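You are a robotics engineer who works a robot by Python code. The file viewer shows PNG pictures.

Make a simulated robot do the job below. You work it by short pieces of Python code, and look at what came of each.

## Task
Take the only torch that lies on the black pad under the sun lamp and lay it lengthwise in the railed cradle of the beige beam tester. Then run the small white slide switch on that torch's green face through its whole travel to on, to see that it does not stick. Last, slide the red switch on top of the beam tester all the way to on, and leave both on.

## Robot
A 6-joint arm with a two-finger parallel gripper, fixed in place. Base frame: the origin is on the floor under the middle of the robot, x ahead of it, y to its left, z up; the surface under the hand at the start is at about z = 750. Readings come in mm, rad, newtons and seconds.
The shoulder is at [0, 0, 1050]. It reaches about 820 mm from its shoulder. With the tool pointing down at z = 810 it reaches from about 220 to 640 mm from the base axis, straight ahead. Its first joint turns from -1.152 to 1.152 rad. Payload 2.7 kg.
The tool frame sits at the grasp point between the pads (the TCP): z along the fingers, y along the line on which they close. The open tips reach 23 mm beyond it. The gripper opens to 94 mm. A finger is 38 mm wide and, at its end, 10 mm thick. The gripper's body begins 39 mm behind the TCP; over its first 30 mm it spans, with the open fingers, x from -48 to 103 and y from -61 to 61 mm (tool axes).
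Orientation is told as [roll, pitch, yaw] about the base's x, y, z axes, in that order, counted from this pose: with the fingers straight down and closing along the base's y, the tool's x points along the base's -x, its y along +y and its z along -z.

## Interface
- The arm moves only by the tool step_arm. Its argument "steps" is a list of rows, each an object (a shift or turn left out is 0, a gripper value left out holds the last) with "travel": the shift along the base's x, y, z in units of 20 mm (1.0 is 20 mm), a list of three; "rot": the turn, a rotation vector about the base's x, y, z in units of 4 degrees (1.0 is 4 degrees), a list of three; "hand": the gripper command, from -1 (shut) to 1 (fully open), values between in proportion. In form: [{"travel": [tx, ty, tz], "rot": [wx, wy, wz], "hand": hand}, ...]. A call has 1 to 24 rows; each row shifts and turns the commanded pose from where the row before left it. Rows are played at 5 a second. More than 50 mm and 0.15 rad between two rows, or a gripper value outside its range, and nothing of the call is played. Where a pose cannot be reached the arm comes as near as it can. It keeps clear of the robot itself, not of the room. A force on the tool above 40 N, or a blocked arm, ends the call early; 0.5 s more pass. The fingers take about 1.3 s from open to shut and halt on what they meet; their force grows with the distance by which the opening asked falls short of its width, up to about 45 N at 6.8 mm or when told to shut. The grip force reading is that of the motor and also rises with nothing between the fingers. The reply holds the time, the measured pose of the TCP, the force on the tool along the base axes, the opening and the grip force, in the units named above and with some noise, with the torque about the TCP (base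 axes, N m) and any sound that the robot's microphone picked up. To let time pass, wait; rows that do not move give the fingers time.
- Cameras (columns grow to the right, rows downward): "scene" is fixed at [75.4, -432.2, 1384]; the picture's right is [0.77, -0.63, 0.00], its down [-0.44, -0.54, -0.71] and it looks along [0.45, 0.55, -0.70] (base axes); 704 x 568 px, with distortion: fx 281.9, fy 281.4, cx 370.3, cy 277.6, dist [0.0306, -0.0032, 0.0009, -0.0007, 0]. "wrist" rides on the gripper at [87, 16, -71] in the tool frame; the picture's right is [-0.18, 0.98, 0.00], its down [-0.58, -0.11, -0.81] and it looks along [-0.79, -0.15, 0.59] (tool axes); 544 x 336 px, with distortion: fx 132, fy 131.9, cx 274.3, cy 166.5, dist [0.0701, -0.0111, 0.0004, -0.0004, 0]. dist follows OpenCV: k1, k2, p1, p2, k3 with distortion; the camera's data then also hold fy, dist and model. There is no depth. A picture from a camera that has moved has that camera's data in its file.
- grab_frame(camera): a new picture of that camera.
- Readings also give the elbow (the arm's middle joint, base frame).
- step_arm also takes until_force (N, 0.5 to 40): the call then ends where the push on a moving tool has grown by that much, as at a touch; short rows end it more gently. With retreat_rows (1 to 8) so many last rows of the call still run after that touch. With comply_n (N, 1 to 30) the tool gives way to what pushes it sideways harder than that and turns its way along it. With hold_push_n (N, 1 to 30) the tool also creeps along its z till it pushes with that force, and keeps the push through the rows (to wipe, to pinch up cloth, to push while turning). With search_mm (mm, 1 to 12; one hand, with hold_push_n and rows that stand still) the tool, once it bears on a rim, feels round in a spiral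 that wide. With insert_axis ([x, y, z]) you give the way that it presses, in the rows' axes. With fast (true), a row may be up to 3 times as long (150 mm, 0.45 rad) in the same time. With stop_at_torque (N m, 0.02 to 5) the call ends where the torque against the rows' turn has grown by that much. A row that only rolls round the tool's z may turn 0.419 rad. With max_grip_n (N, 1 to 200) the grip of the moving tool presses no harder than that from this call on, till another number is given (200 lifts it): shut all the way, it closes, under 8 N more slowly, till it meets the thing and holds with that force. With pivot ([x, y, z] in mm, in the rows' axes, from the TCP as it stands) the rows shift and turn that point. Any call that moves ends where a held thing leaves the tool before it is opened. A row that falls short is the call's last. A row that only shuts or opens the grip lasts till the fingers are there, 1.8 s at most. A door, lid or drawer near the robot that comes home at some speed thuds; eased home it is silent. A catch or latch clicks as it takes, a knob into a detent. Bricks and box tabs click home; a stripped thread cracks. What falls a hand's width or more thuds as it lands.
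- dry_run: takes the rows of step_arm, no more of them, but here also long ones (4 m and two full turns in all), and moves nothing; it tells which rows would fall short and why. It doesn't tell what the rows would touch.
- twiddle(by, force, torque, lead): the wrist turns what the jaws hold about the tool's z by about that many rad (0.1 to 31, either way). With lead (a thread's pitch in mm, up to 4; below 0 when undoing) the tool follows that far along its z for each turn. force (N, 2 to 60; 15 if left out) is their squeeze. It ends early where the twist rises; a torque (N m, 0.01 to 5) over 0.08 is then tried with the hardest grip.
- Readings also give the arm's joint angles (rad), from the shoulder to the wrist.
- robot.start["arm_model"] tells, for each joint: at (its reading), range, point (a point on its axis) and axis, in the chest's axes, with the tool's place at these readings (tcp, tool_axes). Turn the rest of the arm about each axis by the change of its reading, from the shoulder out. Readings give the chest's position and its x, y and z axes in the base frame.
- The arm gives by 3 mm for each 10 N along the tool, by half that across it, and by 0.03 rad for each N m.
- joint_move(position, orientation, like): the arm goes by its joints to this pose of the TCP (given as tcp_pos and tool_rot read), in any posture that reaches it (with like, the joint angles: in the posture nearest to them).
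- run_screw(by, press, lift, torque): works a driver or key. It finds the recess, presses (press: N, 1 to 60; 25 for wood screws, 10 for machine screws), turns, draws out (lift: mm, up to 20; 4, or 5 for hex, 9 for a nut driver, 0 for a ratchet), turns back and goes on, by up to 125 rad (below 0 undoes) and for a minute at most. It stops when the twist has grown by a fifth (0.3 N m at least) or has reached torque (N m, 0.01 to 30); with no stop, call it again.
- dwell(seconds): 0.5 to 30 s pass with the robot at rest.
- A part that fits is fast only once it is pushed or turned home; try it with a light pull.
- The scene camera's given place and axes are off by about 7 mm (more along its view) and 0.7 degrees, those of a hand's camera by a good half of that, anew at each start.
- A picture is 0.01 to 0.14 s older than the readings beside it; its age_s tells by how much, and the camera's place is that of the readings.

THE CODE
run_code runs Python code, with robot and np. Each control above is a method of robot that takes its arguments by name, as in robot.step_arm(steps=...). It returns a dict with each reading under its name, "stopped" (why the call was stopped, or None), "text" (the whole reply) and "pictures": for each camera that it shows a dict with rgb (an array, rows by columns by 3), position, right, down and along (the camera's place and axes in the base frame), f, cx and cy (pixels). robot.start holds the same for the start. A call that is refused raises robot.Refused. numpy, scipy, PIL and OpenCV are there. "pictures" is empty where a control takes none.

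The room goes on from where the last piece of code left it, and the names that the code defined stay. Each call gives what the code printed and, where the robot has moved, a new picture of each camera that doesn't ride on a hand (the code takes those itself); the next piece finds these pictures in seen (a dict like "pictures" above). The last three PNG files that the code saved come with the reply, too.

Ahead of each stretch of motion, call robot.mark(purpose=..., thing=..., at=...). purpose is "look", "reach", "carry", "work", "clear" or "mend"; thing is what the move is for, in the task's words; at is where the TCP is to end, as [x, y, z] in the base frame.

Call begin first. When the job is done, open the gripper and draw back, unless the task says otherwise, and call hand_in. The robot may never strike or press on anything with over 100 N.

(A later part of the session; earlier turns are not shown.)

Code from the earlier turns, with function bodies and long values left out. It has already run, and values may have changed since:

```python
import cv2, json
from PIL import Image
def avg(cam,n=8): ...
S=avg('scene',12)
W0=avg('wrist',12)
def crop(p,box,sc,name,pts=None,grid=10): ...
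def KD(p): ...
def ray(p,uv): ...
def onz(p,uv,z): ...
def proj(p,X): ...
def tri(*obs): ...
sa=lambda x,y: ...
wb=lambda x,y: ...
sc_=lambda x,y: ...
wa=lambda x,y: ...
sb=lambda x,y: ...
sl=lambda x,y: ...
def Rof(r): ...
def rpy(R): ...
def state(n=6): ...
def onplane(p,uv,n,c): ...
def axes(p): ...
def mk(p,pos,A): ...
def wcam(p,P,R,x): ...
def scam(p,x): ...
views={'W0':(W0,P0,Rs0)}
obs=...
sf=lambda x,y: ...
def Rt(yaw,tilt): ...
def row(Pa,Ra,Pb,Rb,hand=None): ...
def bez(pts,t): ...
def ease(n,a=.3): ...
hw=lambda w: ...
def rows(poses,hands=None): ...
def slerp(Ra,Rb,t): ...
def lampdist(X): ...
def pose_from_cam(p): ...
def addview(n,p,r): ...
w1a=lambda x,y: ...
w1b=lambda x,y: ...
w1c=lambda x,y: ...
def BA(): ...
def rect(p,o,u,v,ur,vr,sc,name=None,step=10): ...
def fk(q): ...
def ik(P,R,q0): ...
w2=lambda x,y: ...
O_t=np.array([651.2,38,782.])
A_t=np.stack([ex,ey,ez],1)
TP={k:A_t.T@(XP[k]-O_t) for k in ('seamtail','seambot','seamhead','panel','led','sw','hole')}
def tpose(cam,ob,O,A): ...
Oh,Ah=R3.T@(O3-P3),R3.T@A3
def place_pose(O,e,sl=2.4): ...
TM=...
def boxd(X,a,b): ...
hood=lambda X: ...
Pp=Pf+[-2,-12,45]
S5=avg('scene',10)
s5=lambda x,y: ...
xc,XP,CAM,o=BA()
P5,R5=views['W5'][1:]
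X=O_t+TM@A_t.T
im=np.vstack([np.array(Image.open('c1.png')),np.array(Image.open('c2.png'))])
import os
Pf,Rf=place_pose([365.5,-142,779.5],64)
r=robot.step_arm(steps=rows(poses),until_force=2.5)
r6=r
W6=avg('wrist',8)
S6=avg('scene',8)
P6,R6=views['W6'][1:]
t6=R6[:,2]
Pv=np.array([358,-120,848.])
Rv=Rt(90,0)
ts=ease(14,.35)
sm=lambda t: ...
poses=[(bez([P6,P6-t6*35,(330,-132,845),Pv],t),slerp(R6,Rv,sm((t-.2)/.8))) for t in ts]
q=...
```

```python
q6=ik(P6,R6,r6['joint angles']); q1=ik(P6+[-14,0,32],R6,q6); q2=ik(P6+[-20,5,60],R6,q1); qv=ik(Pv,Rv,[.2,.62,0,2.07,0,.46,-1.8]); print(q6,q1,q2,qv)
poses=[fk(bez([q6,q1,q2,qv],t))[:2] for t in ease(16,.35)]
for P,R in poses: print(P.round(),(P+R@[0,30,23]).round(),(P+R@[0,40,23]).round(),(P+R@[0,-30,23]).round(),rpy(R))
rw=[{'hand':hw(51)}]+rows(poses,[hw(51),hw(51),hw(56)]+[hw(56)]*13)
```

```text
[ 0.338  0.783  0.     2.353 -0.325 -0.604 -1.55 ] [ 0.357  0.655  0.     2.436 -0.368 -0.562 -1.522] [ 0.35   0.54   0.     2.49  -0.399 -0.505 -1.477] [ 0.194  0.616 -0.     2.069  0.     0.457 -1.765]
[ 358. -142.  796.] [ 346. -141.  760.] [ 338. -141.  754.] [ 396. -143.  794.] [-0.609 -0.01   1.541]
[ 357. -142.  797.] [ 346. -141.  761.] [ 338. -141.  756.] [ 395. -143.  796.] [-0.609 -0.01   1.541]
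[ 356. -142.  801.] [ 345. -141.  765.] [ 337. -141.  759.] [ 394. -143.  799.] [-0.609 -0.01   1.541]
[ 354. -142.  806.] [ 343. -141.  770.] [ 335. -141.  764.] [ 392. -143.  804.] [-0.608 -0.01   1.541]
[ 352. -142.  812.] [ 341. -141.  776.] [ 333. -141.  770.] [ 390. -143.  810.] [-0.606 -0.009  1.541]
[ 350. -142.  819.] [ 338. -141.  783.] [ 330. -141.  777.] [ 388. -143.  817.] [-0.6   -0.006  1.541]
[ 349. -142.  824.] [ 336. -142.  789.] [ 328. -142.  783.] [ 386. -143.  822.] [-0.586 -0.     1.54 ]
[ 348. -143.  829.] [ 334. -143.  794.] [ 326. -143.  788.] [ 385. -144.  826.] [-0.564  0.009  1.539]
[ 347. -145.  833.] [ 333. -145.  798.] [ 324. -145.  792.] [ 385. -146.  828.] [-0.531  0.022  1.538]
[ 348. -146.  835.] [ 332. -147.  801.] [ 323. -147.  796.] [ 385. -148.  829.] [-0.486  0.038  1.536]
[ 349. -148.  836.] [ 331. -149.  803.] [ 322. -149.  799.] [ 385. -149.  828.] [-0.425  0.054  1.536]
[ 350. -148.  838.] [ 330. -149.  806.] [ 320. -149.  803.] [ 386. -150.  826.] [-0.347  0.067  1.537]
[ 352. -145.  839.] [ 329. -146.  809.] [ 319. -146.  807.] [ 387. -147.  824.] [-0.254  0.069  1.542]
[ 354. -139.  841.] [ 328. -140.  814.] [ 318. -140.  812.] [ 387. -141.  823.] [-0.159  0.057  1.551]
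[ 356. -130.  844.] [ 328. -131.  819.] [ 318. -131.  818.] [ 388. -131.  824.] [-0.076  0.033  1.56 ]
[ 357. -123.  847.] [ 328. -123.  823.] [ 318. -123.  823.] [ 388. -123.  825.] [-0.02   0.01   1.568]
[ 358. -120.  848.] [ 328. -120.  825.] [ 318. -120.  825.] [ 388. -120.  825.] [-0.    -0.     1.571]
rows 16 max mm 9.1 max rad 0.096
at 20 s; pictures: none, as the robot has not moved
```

```python
d=robot.dry_run(steps=rw)['text']; print(d); assert 'every row is in reach' in d
r=robot.step_arm(steps=rw); print(r['text'])
r7=r; W7=avg('wrist',16); addview('W7',W7,r7); S7=avg('scene',10); P7,R7=views['W7'][1:]
crop(W7,(170,0,400,200),5,'a.png',grid=20)
crop(S7,(300,250,440,400),7,'c.png')
```

```text
every row is in reach
clock: 24.0
tcp_pos: [356.2, -120.7, 849.3]
tool_rot: [-0.003, 0.001, 1.567]
contact_force: [0.2, 0.0, -0.1]
ft_torque: [0.0, -0.03, 0.01]
gripper_width: 55.5
finger_force: 0.1
joint angles: [0.194, 0.611, 0.0, 2.075, -0.005, 0.452, -1.758]
elbow: [204.0, -41.9, 1293.7]
joints allow a turn about the tool's z of: [4.712, -1.222]
chest position: [-0.3, -0.8, 1051.2]
chest axes: [[1.0, 0.0, 0.0], [0.0, 1.0, 0.0], [0.0, 0.0, 1.0]]
at 24 s; pictures: scene, a.png, c.png
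```

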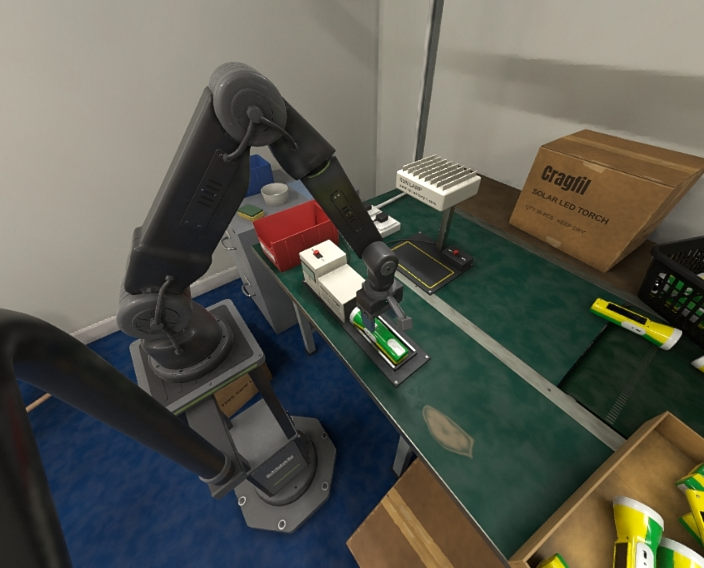

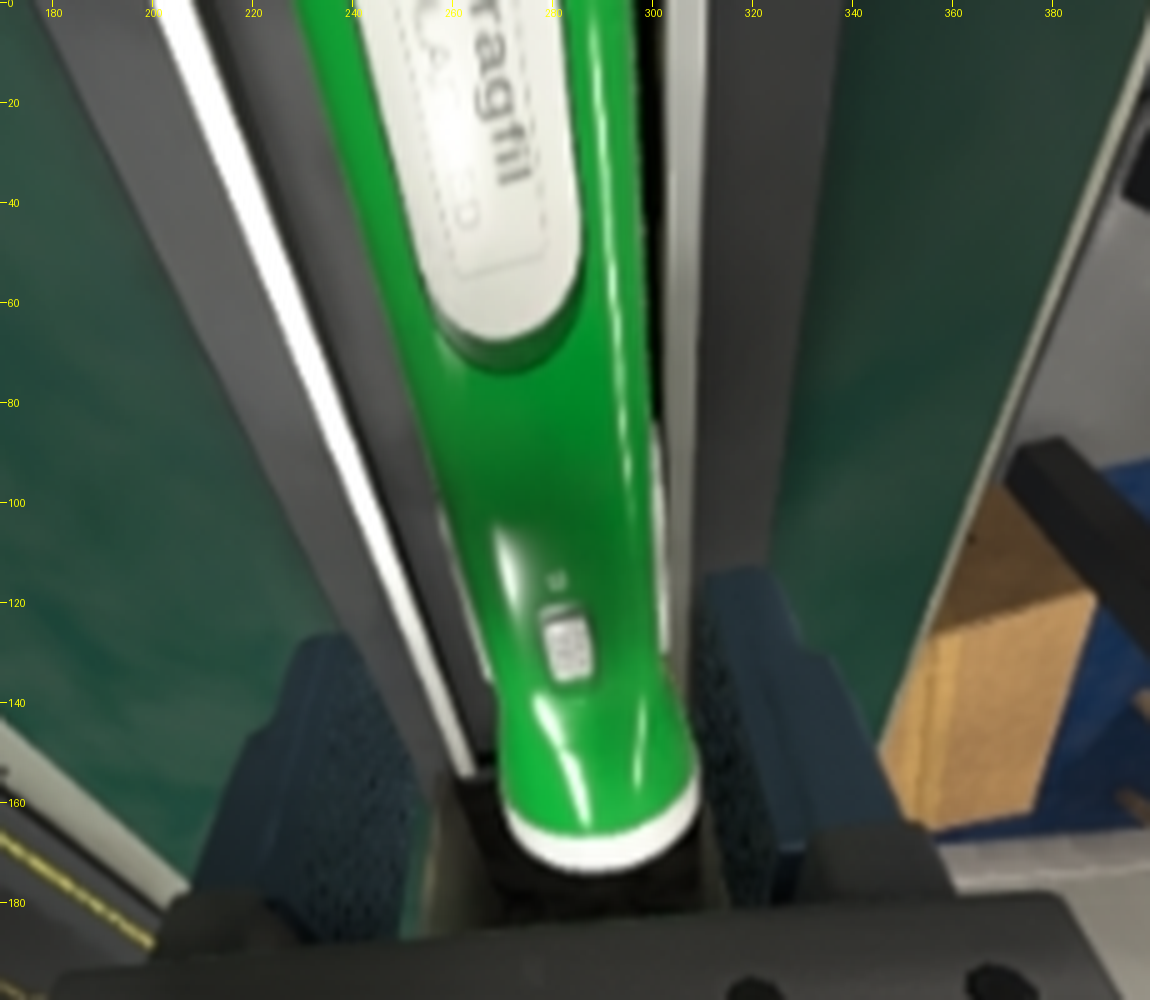

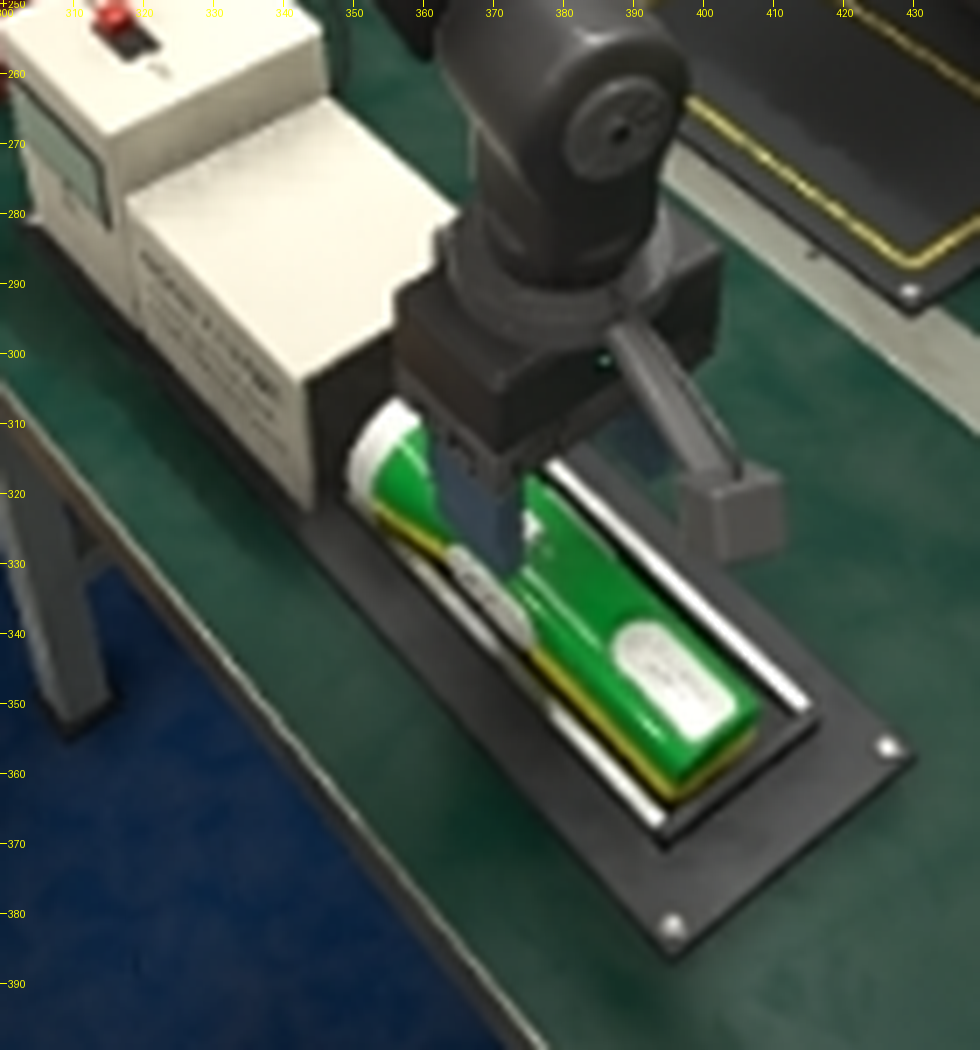

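```python
crop(W7,(263,105,303,150),22,'a.png',grid=5)
crop(S7,(360,310,415,370),16,'b.png',grid=5)
C7=wcam(W7,P7,R7,xc[6:12]); Cs7=scam(S7,xc[:6]); print(P7,fk(r7['joint angles'])[0])
w7=lambda x,y:(170+x/5-.5,y/5-.5)
print(onz(C7,w7(467,776),766.2),onz(CAM['S'],sb(350,126),766.2))
ims=[rect(c,(0,0,797+.07*110),(0,1,.07),(-1,0,0),(-220,-30),(-385,-325),6) for c in (C7,Cs7)]
Image.fromarray(np.vstack(ims)).save('c.png')
```

```text
[ 356.905 -119.776  849.393] [ 357.235 -120.138  849.067]
[396.097 -34.326 766.2  ] [396.033 -36.313 766.2  ]
at 24 s; pictures: a.png, b.png, c.png
```

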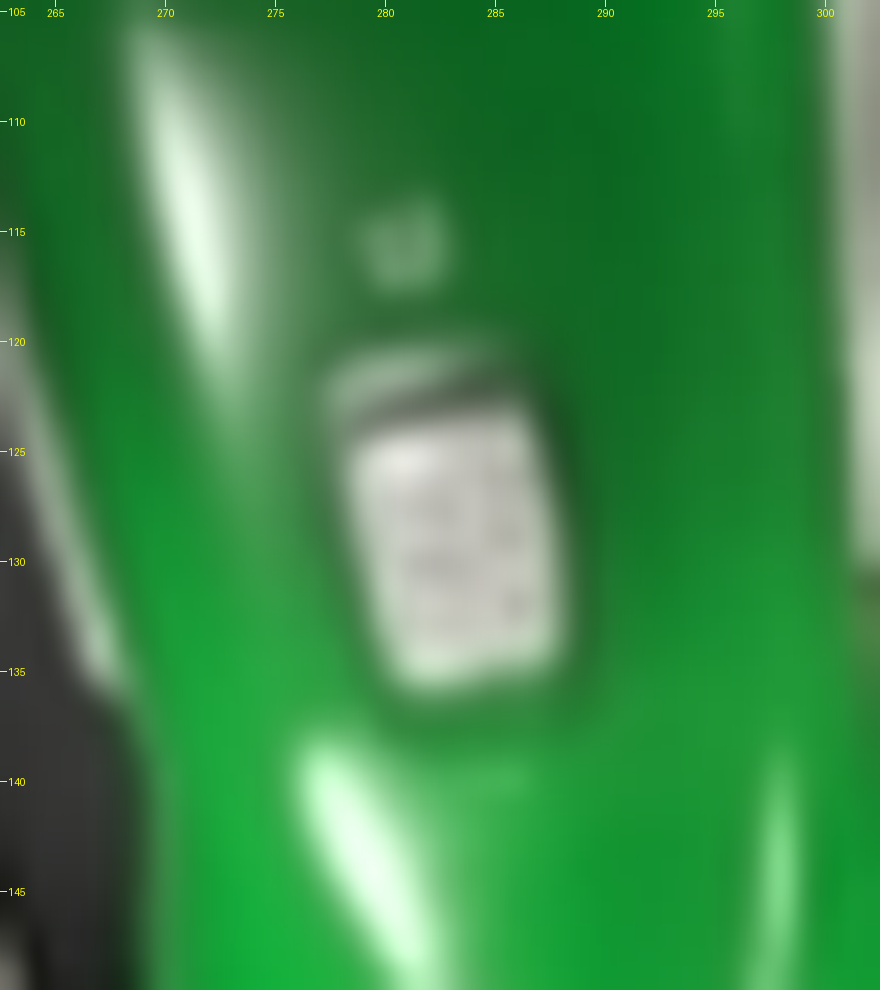

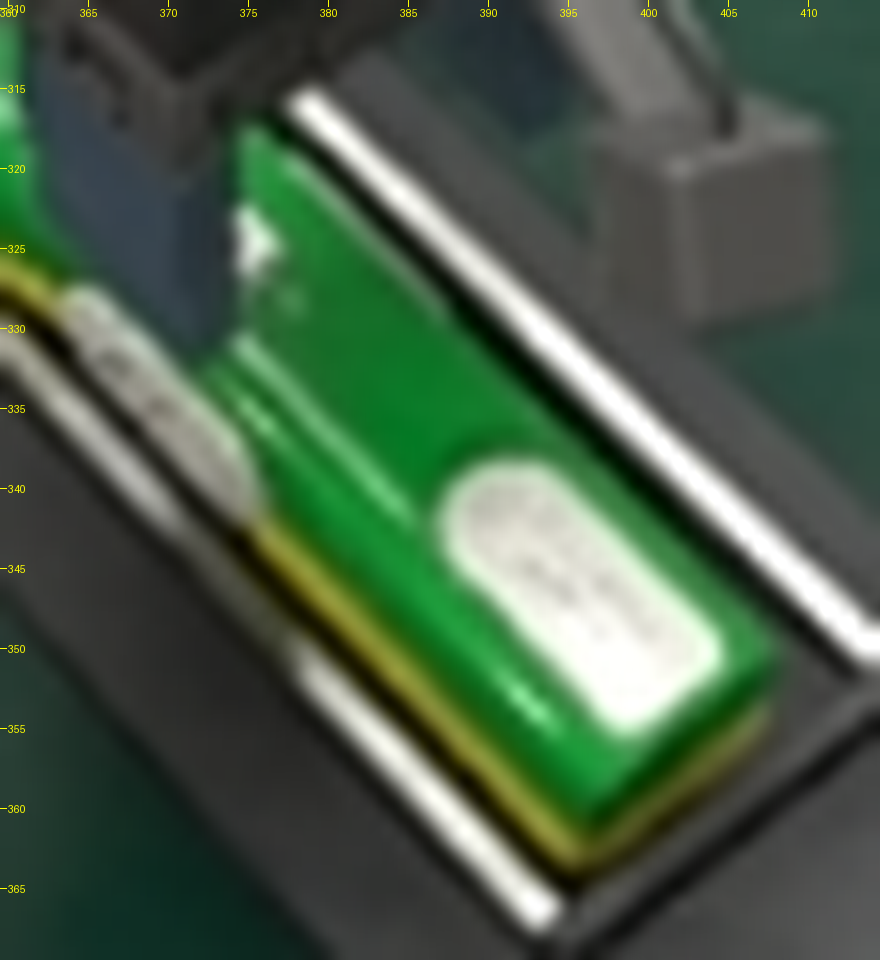

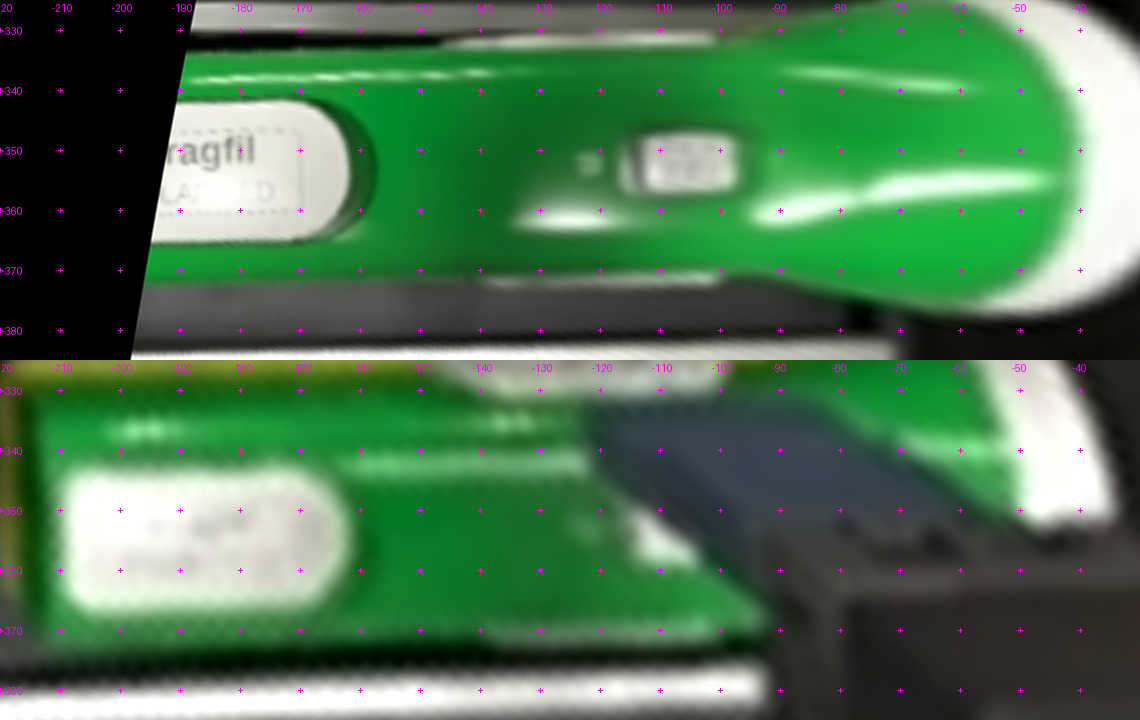

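```python
Pt=np.array([352.8,-139.5,797.3+23])
robot.mark(purpose='reach',thing="the small white slide switch on the torch's green face",at=list(Pt))
ts=ease(8)
poses=[(bez([P7,Pt+[0,0,22],Pt+[0,0,4]],t),slerp(R7,Rv,t)) for t in ts]+[(Pt+[0,0,z],Rv) for z in np.arange(3.2,-3,-.8)]
rw=rows(poses,[-1]*(len(poses)-1))
r=robot.step_arm(steps=rw,until_force=2); print(r['text'])
r8=r; W8=avg('wrist',8); addview('W8',W8,r8); S8=avg('scene',8); P8,R8=views['W8'][1:]; print(P8,fk(r['joint angles'])[0])
crop(W8,(170,0,400,200),5,'a.png',grid=20)
crop(S8,(300,250,440,400),7,'c.png')
```

```text
rows 16 max mm 5.7 max rad 0.001
clock: 27.0
tcp_pos: [354.6, -140.6, 820.3]
tool_rot: [-0.004, 0.0, 1.578]
contact_force: [0.5, -0.5, -0.1]
ft_torque: [0.02, 0.01, 0.0]
gripper_width: 0.0
finger_force: 11.8
joint angles: [0.25, 0.696, 0.0, 2.044, 0.0, 0.4, -1.827]
elbow: [220.2, -57.1, 1277.1]
joints allow a turn about the tool's z of: [4.712, -1.222]
chest position: [-0.3, -0.8, 1051.2]
chest axes: [[1.0, 0.0, 0.0], [0.0, 1.0, 0.0], [0.0, 0.0, 1.0]]
stopped in row 13: the force on the tool changed by as much as was asked; the commanded pose now lies on the row's line, as far along as the tool got
[ 354.458 -140.259  820.986] [ 354.392 -140.688  821.955]
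at 27 s; pictures: scene, a.png, c.png
```

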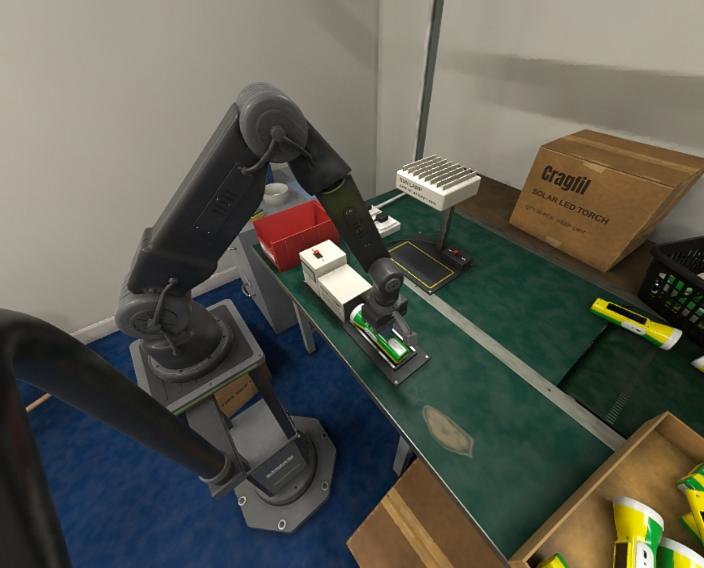

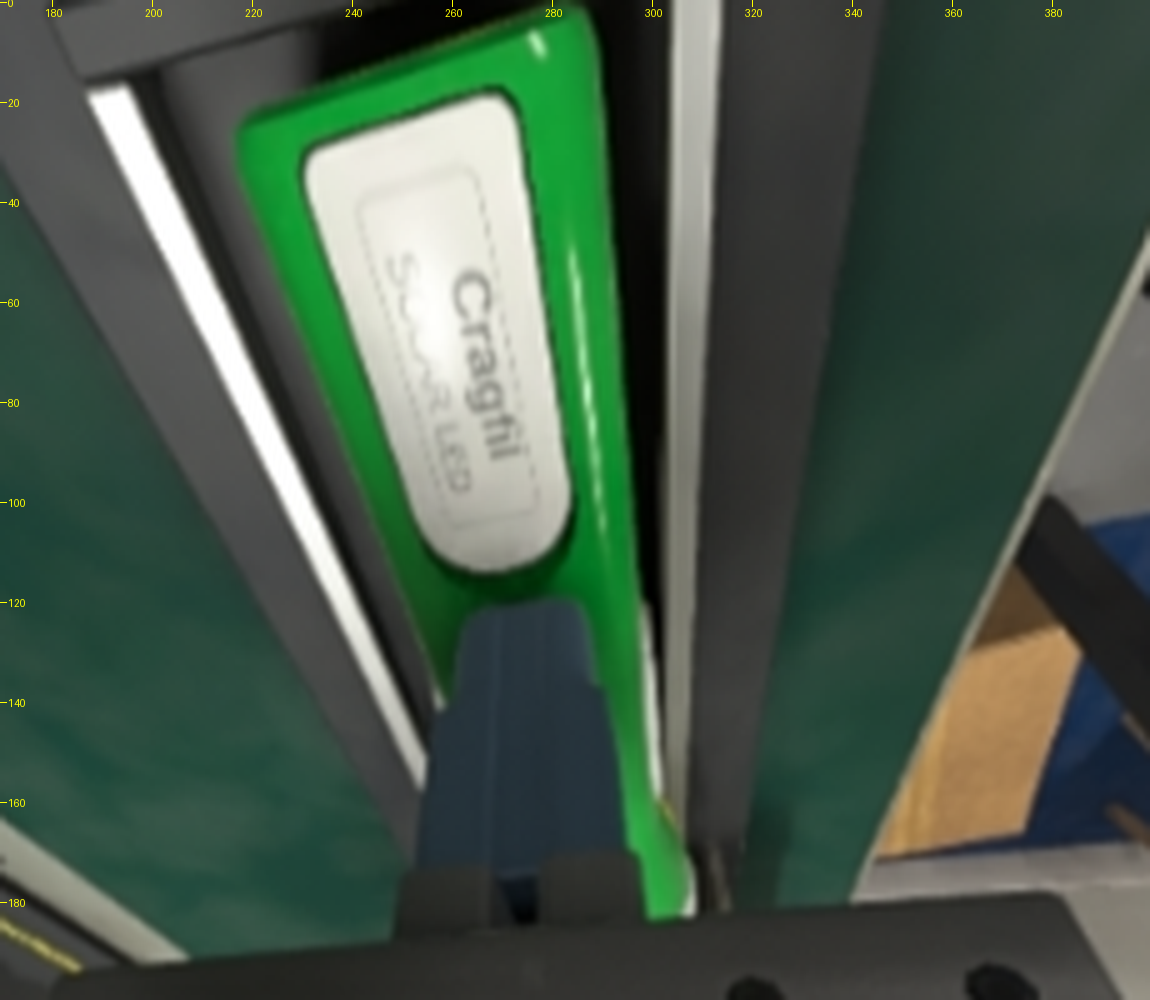

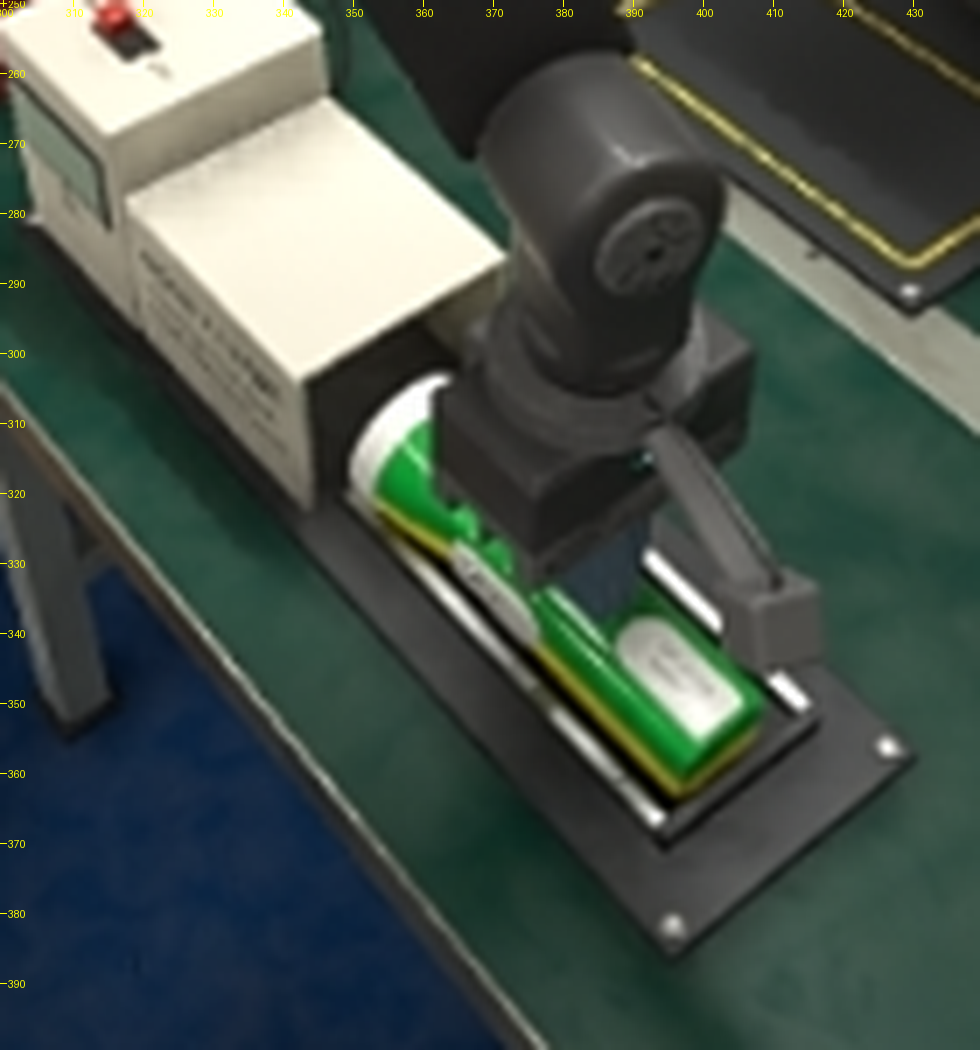

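```python
def label_pos(p):
    ct=wcam(p,np.zeros(3),Rv,xc[6:12])
    im=np.array(rect(ct,(0,0,-23.-.07*19+.8),(0,1,.07),(-1,0,0),(-100,0),(-30,30),8,step=1000)).astype(float)
    m=(im.min(2)>120).astype(np.uint8); n,lab,st,_=cv2.connectedComponentsWithStats(m); k=1+np.argmax(st[1:,4]); ys,xs=np.nonzero(lab==k)
    return np.array([xs.min()/8-100,xs.max()/8-100,(ys.min()+ys.max())/16-30,(ys.max()-ys.min())/8]).round(1)
print(label_pos(W8))
robot.mark(purpose='work',thing="the torch's white slide switch, through its whole travel to on",at=[354,-125,822])
r=robot.step_arm(steps=[{'travel':[0,1.2/20,(.3 if i==0 else .05)/20]} for i in range(11)],until_force=2.5); print(r['text'])
r9=r; W9=avg('wrist',8); S9=avg('scene',8); print(pose_from_cam(W9)[0],label_pos(W9))
crop(W9,(170,0,400,200),5,'a.png',grid=20)
crop(S9,(300,250,440,400),7,'c.png')
```

```text
[-69.2 -24.2   1.3  23.1]
clock: 28.6
tcp_pos: [351.8, -135.5, 822.7]
tool_rot: [-0.002, 0.0, 1.578]
contact_force: [-0.1, 0.2, -0.3]
ft_torque: [0.01, 0.01, -0.01]
gripper_width: 0.0
finger_force: 12.1
joint angles: [0.239, 0.693, 0.0, 2.053, 0.0, 0.396, -1.815]
elbow: [220.8, -52.8, 1278.3]
joints allow a turn about the tool's z of: [4.712, -1.222]
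chest position: [-0.3, -0.8, 1051.2]
chest axes: [[1.0, 0.0, 0.0], [0.0, 1.0, 0.0], [0.0, 0.0, 1.0]]
stopped in row 5: the force on the tool changed by as much as was asked; the commanded pose now lies on the row's line, as far along as the tool got
[ 353.535 -133.596  820.824] [-73.  -27.8   1.9  23.1]
at 29 s; pictures: scene, a.png, c.png
```

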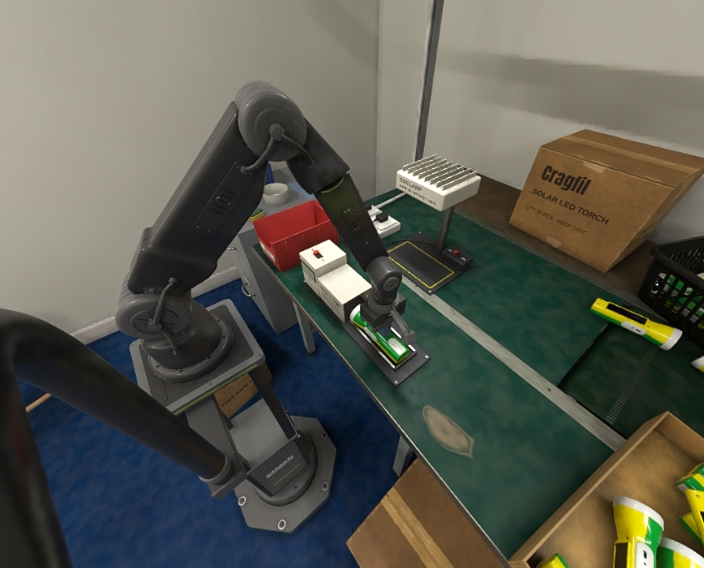

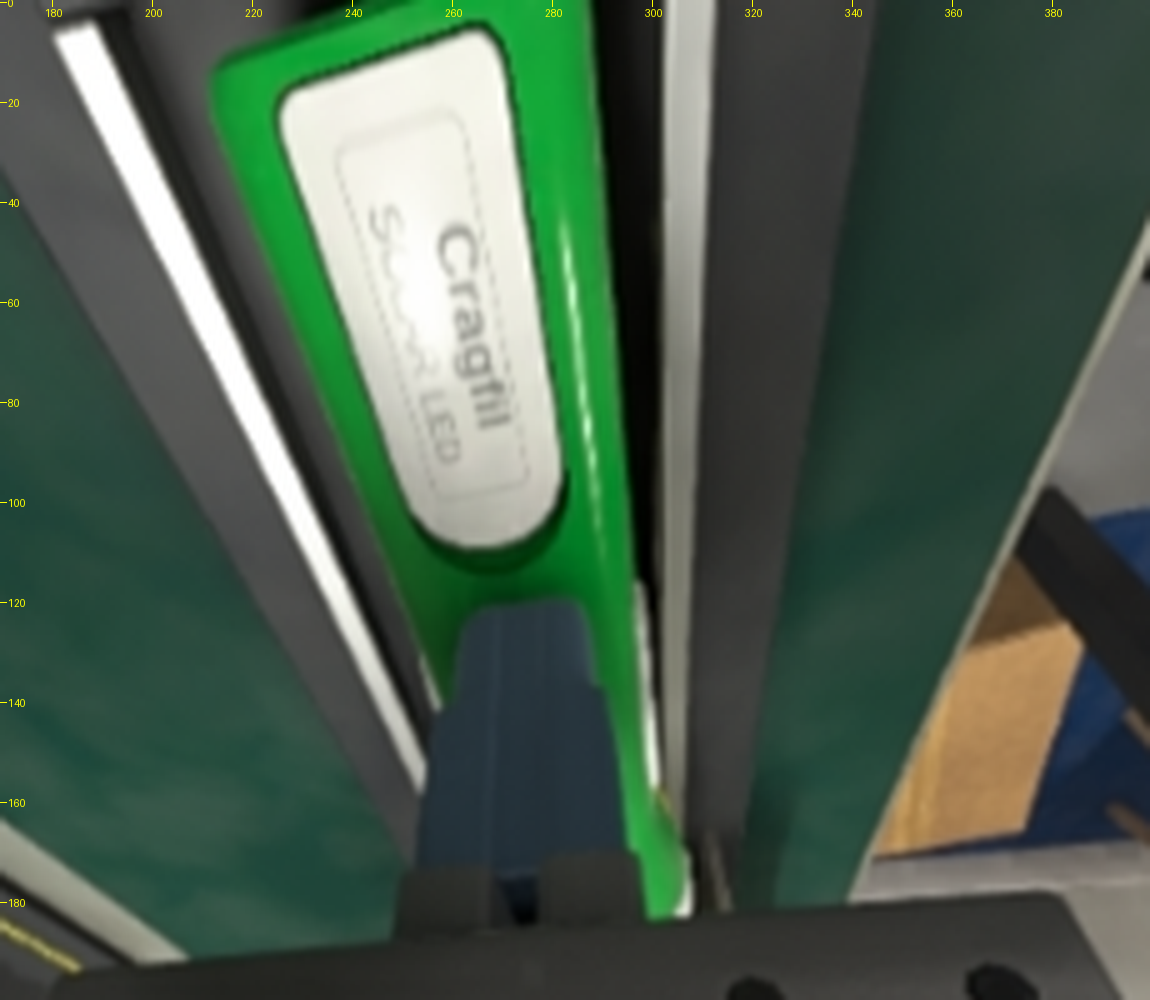

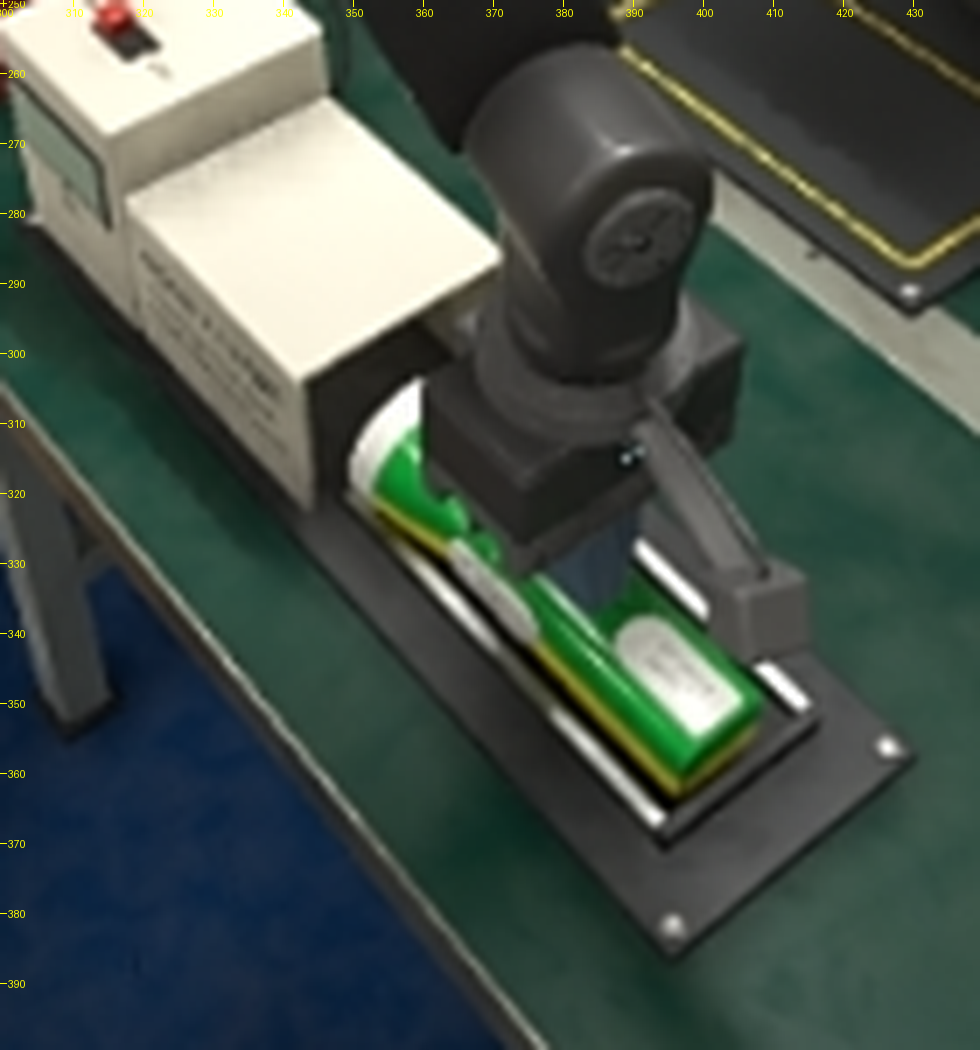

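```python
r=robot.step_arm(steps=[{'travel':[0,1.2/20,.04/20]} for i in range(12)],until_force=9); print(r['text'])
r10=r; W10=avg('wrist',8); S10=avg('scene',8); print(pose_from_cam(W10)[0],label_pos(W10))
crop(W10,(170,0,400,200),5,'a.png',grid=20)
crop(S10,(300,250,440,400),7,'c.png')
```

```text
clock: 30.7
tcp_pos: [352.6, -130.2, 822.7]
tool_rot: [-0.002, 0.0, 1.578]
contact_force: [0.2, 0.3, 0.5]
ft_torque: [0.0, 0.0, -0.01]
gripper_width: 0.0
finger_force: 11.9
joint angles: [0.225, 0.688, 0.0, 2.061, 0.0, 0.391, -1.801]
elbow: [219.1, -51.1, 1278.6]
joints allow a turn about the tool's z of: [4.712, -1.222]
chest position: [-0.3, -0.8, 1051.2]
chest axes: [[1.0, 0.0, 0.0], [0.0, 1.0, 0.0], [0.0, 0.0, 1.0]]
heard: click
stopped in row 8: the force on the tool changed by as much as was asked; the commanded pose now lies on the row's line, as far along as the tool got
[ 352.879 -130.743  822.132] [-77.5 -32.9   0.6  22.6]
at 31 s; pictures: scene, a.png, c.png
```

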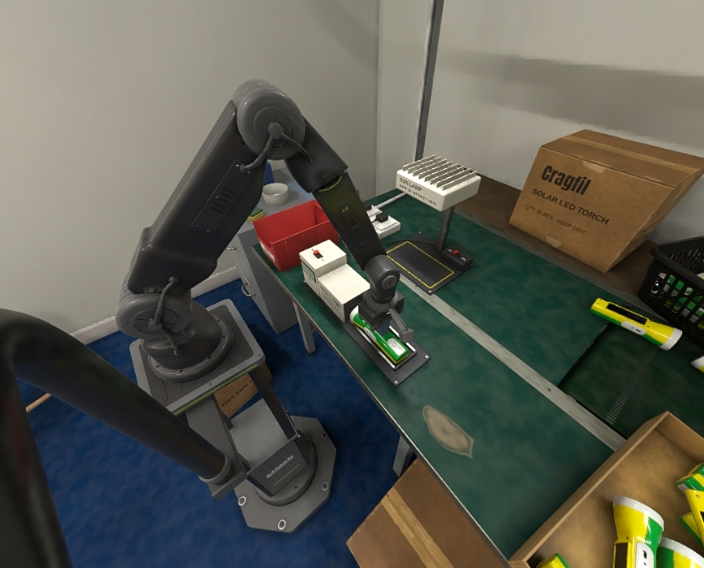

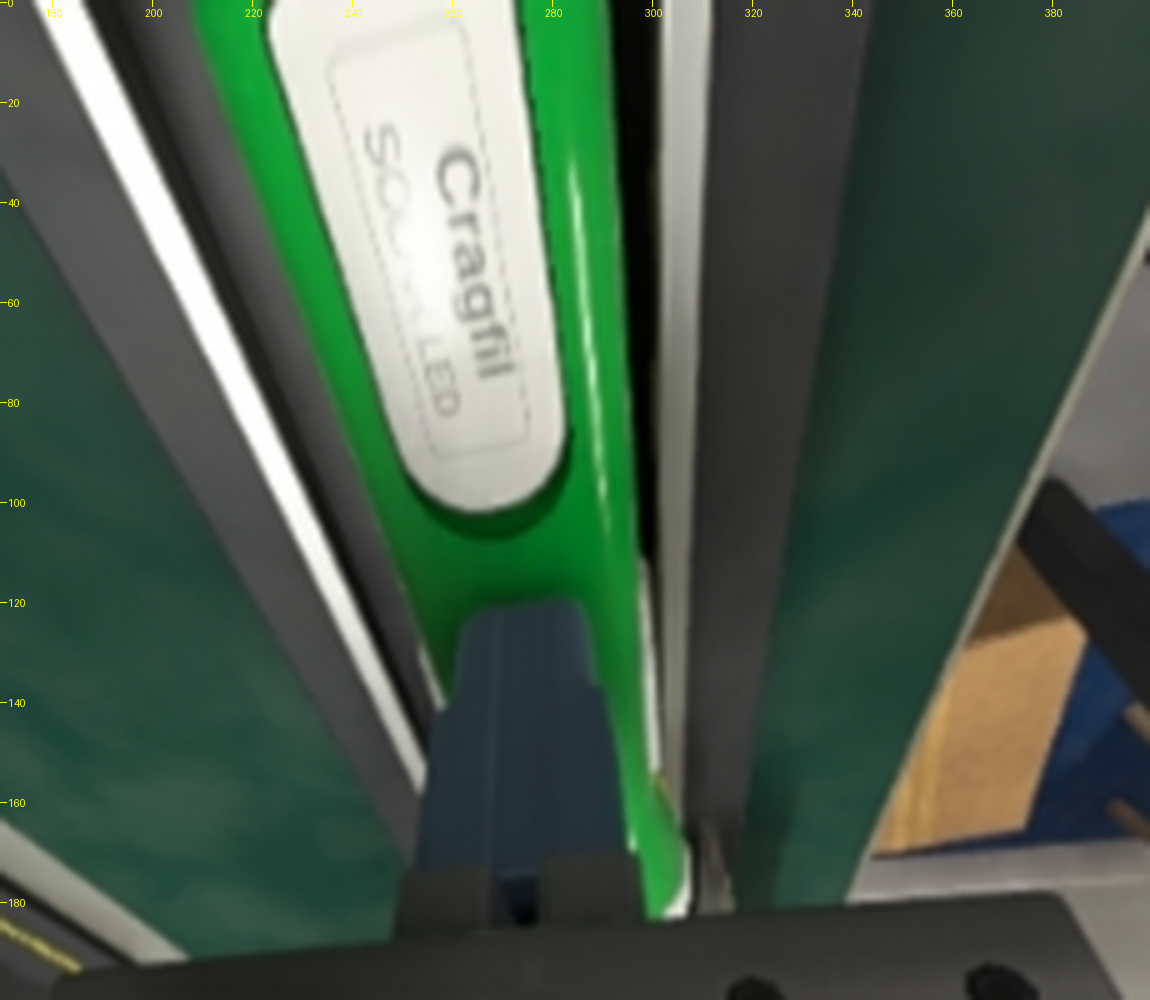

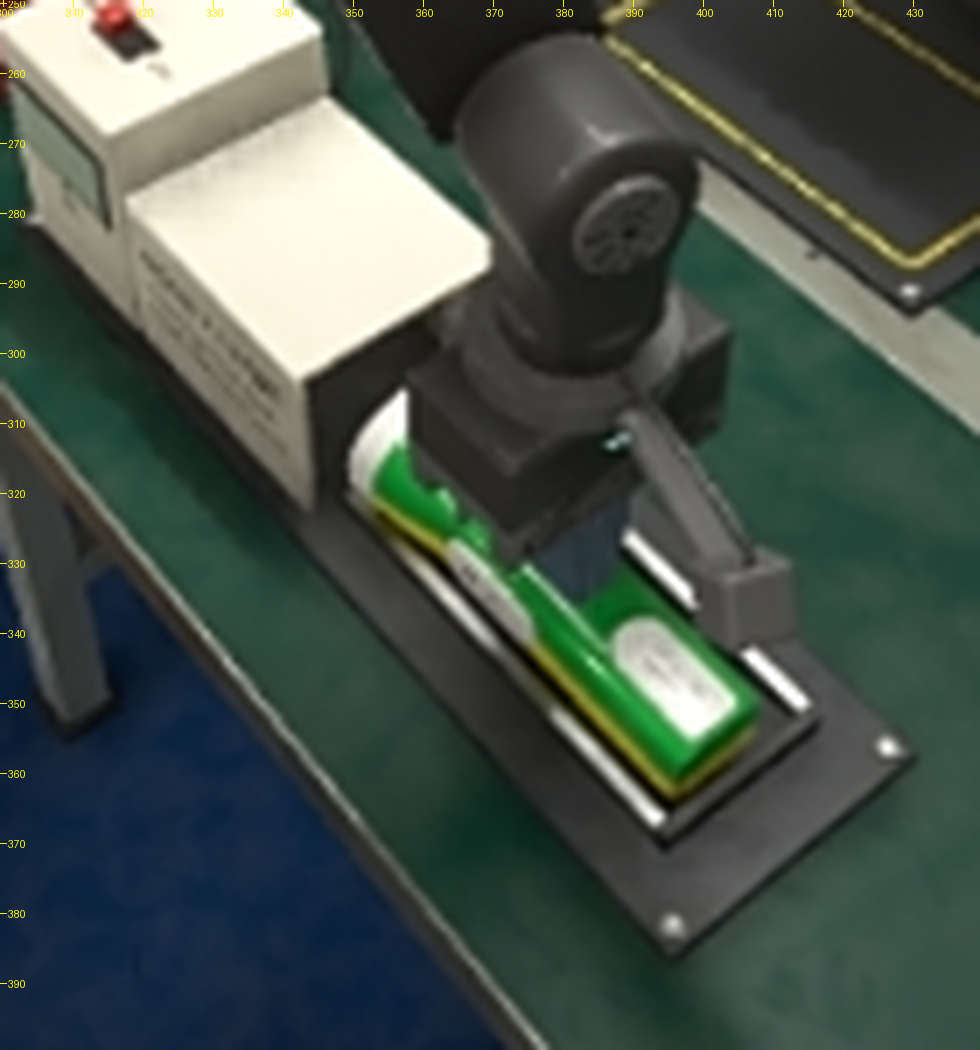

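```python
addview('W10',W10,r10); P10,R10=views['W10'][1:]
zt=XP['b1'][2]
print('red top',onz(CAM['S'],sc_(265,213),zt+9),'slot',[onz(CAM['S'],sc_(*q),zt).round(1) for q in [(230,238),(282,290),(332,267)]],'labels',onz(CAM['S'],sc_(225,195),zt),onz(CAM['S'],sc_(328,298),zt))
robot.mark(purpose='reach',thing='the red switch on top of the beam tester',at=[347,178,898])
Pa=np.array([352,-72,866.])
poses=[(bez([P10,P10+[0,-3,28],Pa+[0,-22,-16],Pa],t),slerp(R10,Rv,t)) for t in ease(8)]
print([(P+[0,19,-23]).round() for P,_ in poses])
r=robot.step_arm(steps=rows(poses)); print(r['text'])
r11=r; W11=avg('wrist',16); addview('W11',W11,r11); S11=avg('scene',10); P11,R11=views['W11'][1:]
C11=wcam(W11,P11,R11,xc[6:12])
crop(W11,(170,0,400,200),5,'a.png',grid=20)
ims=[rect(c,(0,0,798+.07*110),(0,1,.07),(-1,0,0),(-140,-70),(-367,-337),14,step=5) for c in (C7,C11)]
Image.fromarray(np.vstack(ims)).save('b.png')
crop(S11,(290,230,440,400),6,'c.png')
```

```text
red top [347.628 145.223 880.567] slot [array([338.9, 152. , 871.6]), array([338.4, 123.3, 871.6]), array([354.6, 123.1, 871.6])] labels [347.854 169.765 871.567] [346.575 112.38  871.567]
[array([ 353., -111.,  799.]), array([ 353., -112.,  803.]), array([ 353., -109.,  812.]), array([ 353., -102.,  820.]), array([352., -92., 826.]), array([352., -79., 831.]), array([352., -66., 836.]), array([352., -56., 841.]), array([352., -53., 843.])]
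rows 8 max mm 13.8 max rad 0.001
clock: 32.6
tcp_pos: [353.3, -70.8, 867.2]
tool_rot: [0.003, 0.001, 1.571]
contact_force: [0.6, 0.5, -1.1]
ft_torque: [-0.02, -0.03, -0.02]
gripper_width: 0.0
finger_force: 12.2
joint angles: [0.065, 0.536, 0.0, 2.136, 0.0, 0.473, -1.635]
elbow: [187.7, -12.8, 1312.1]
joints allow a turn about the tool's z of: [4.538, -1.396]
chest position: [-0.3, -0.8, 1051.2]
chest axes: [[1.0, 0.0, 0.0], [0.0, 1.0, 0.0], [0.0, 0.0, 1.0]]
at 33 s; pictures: scene, a.png, b.png, c.png
```

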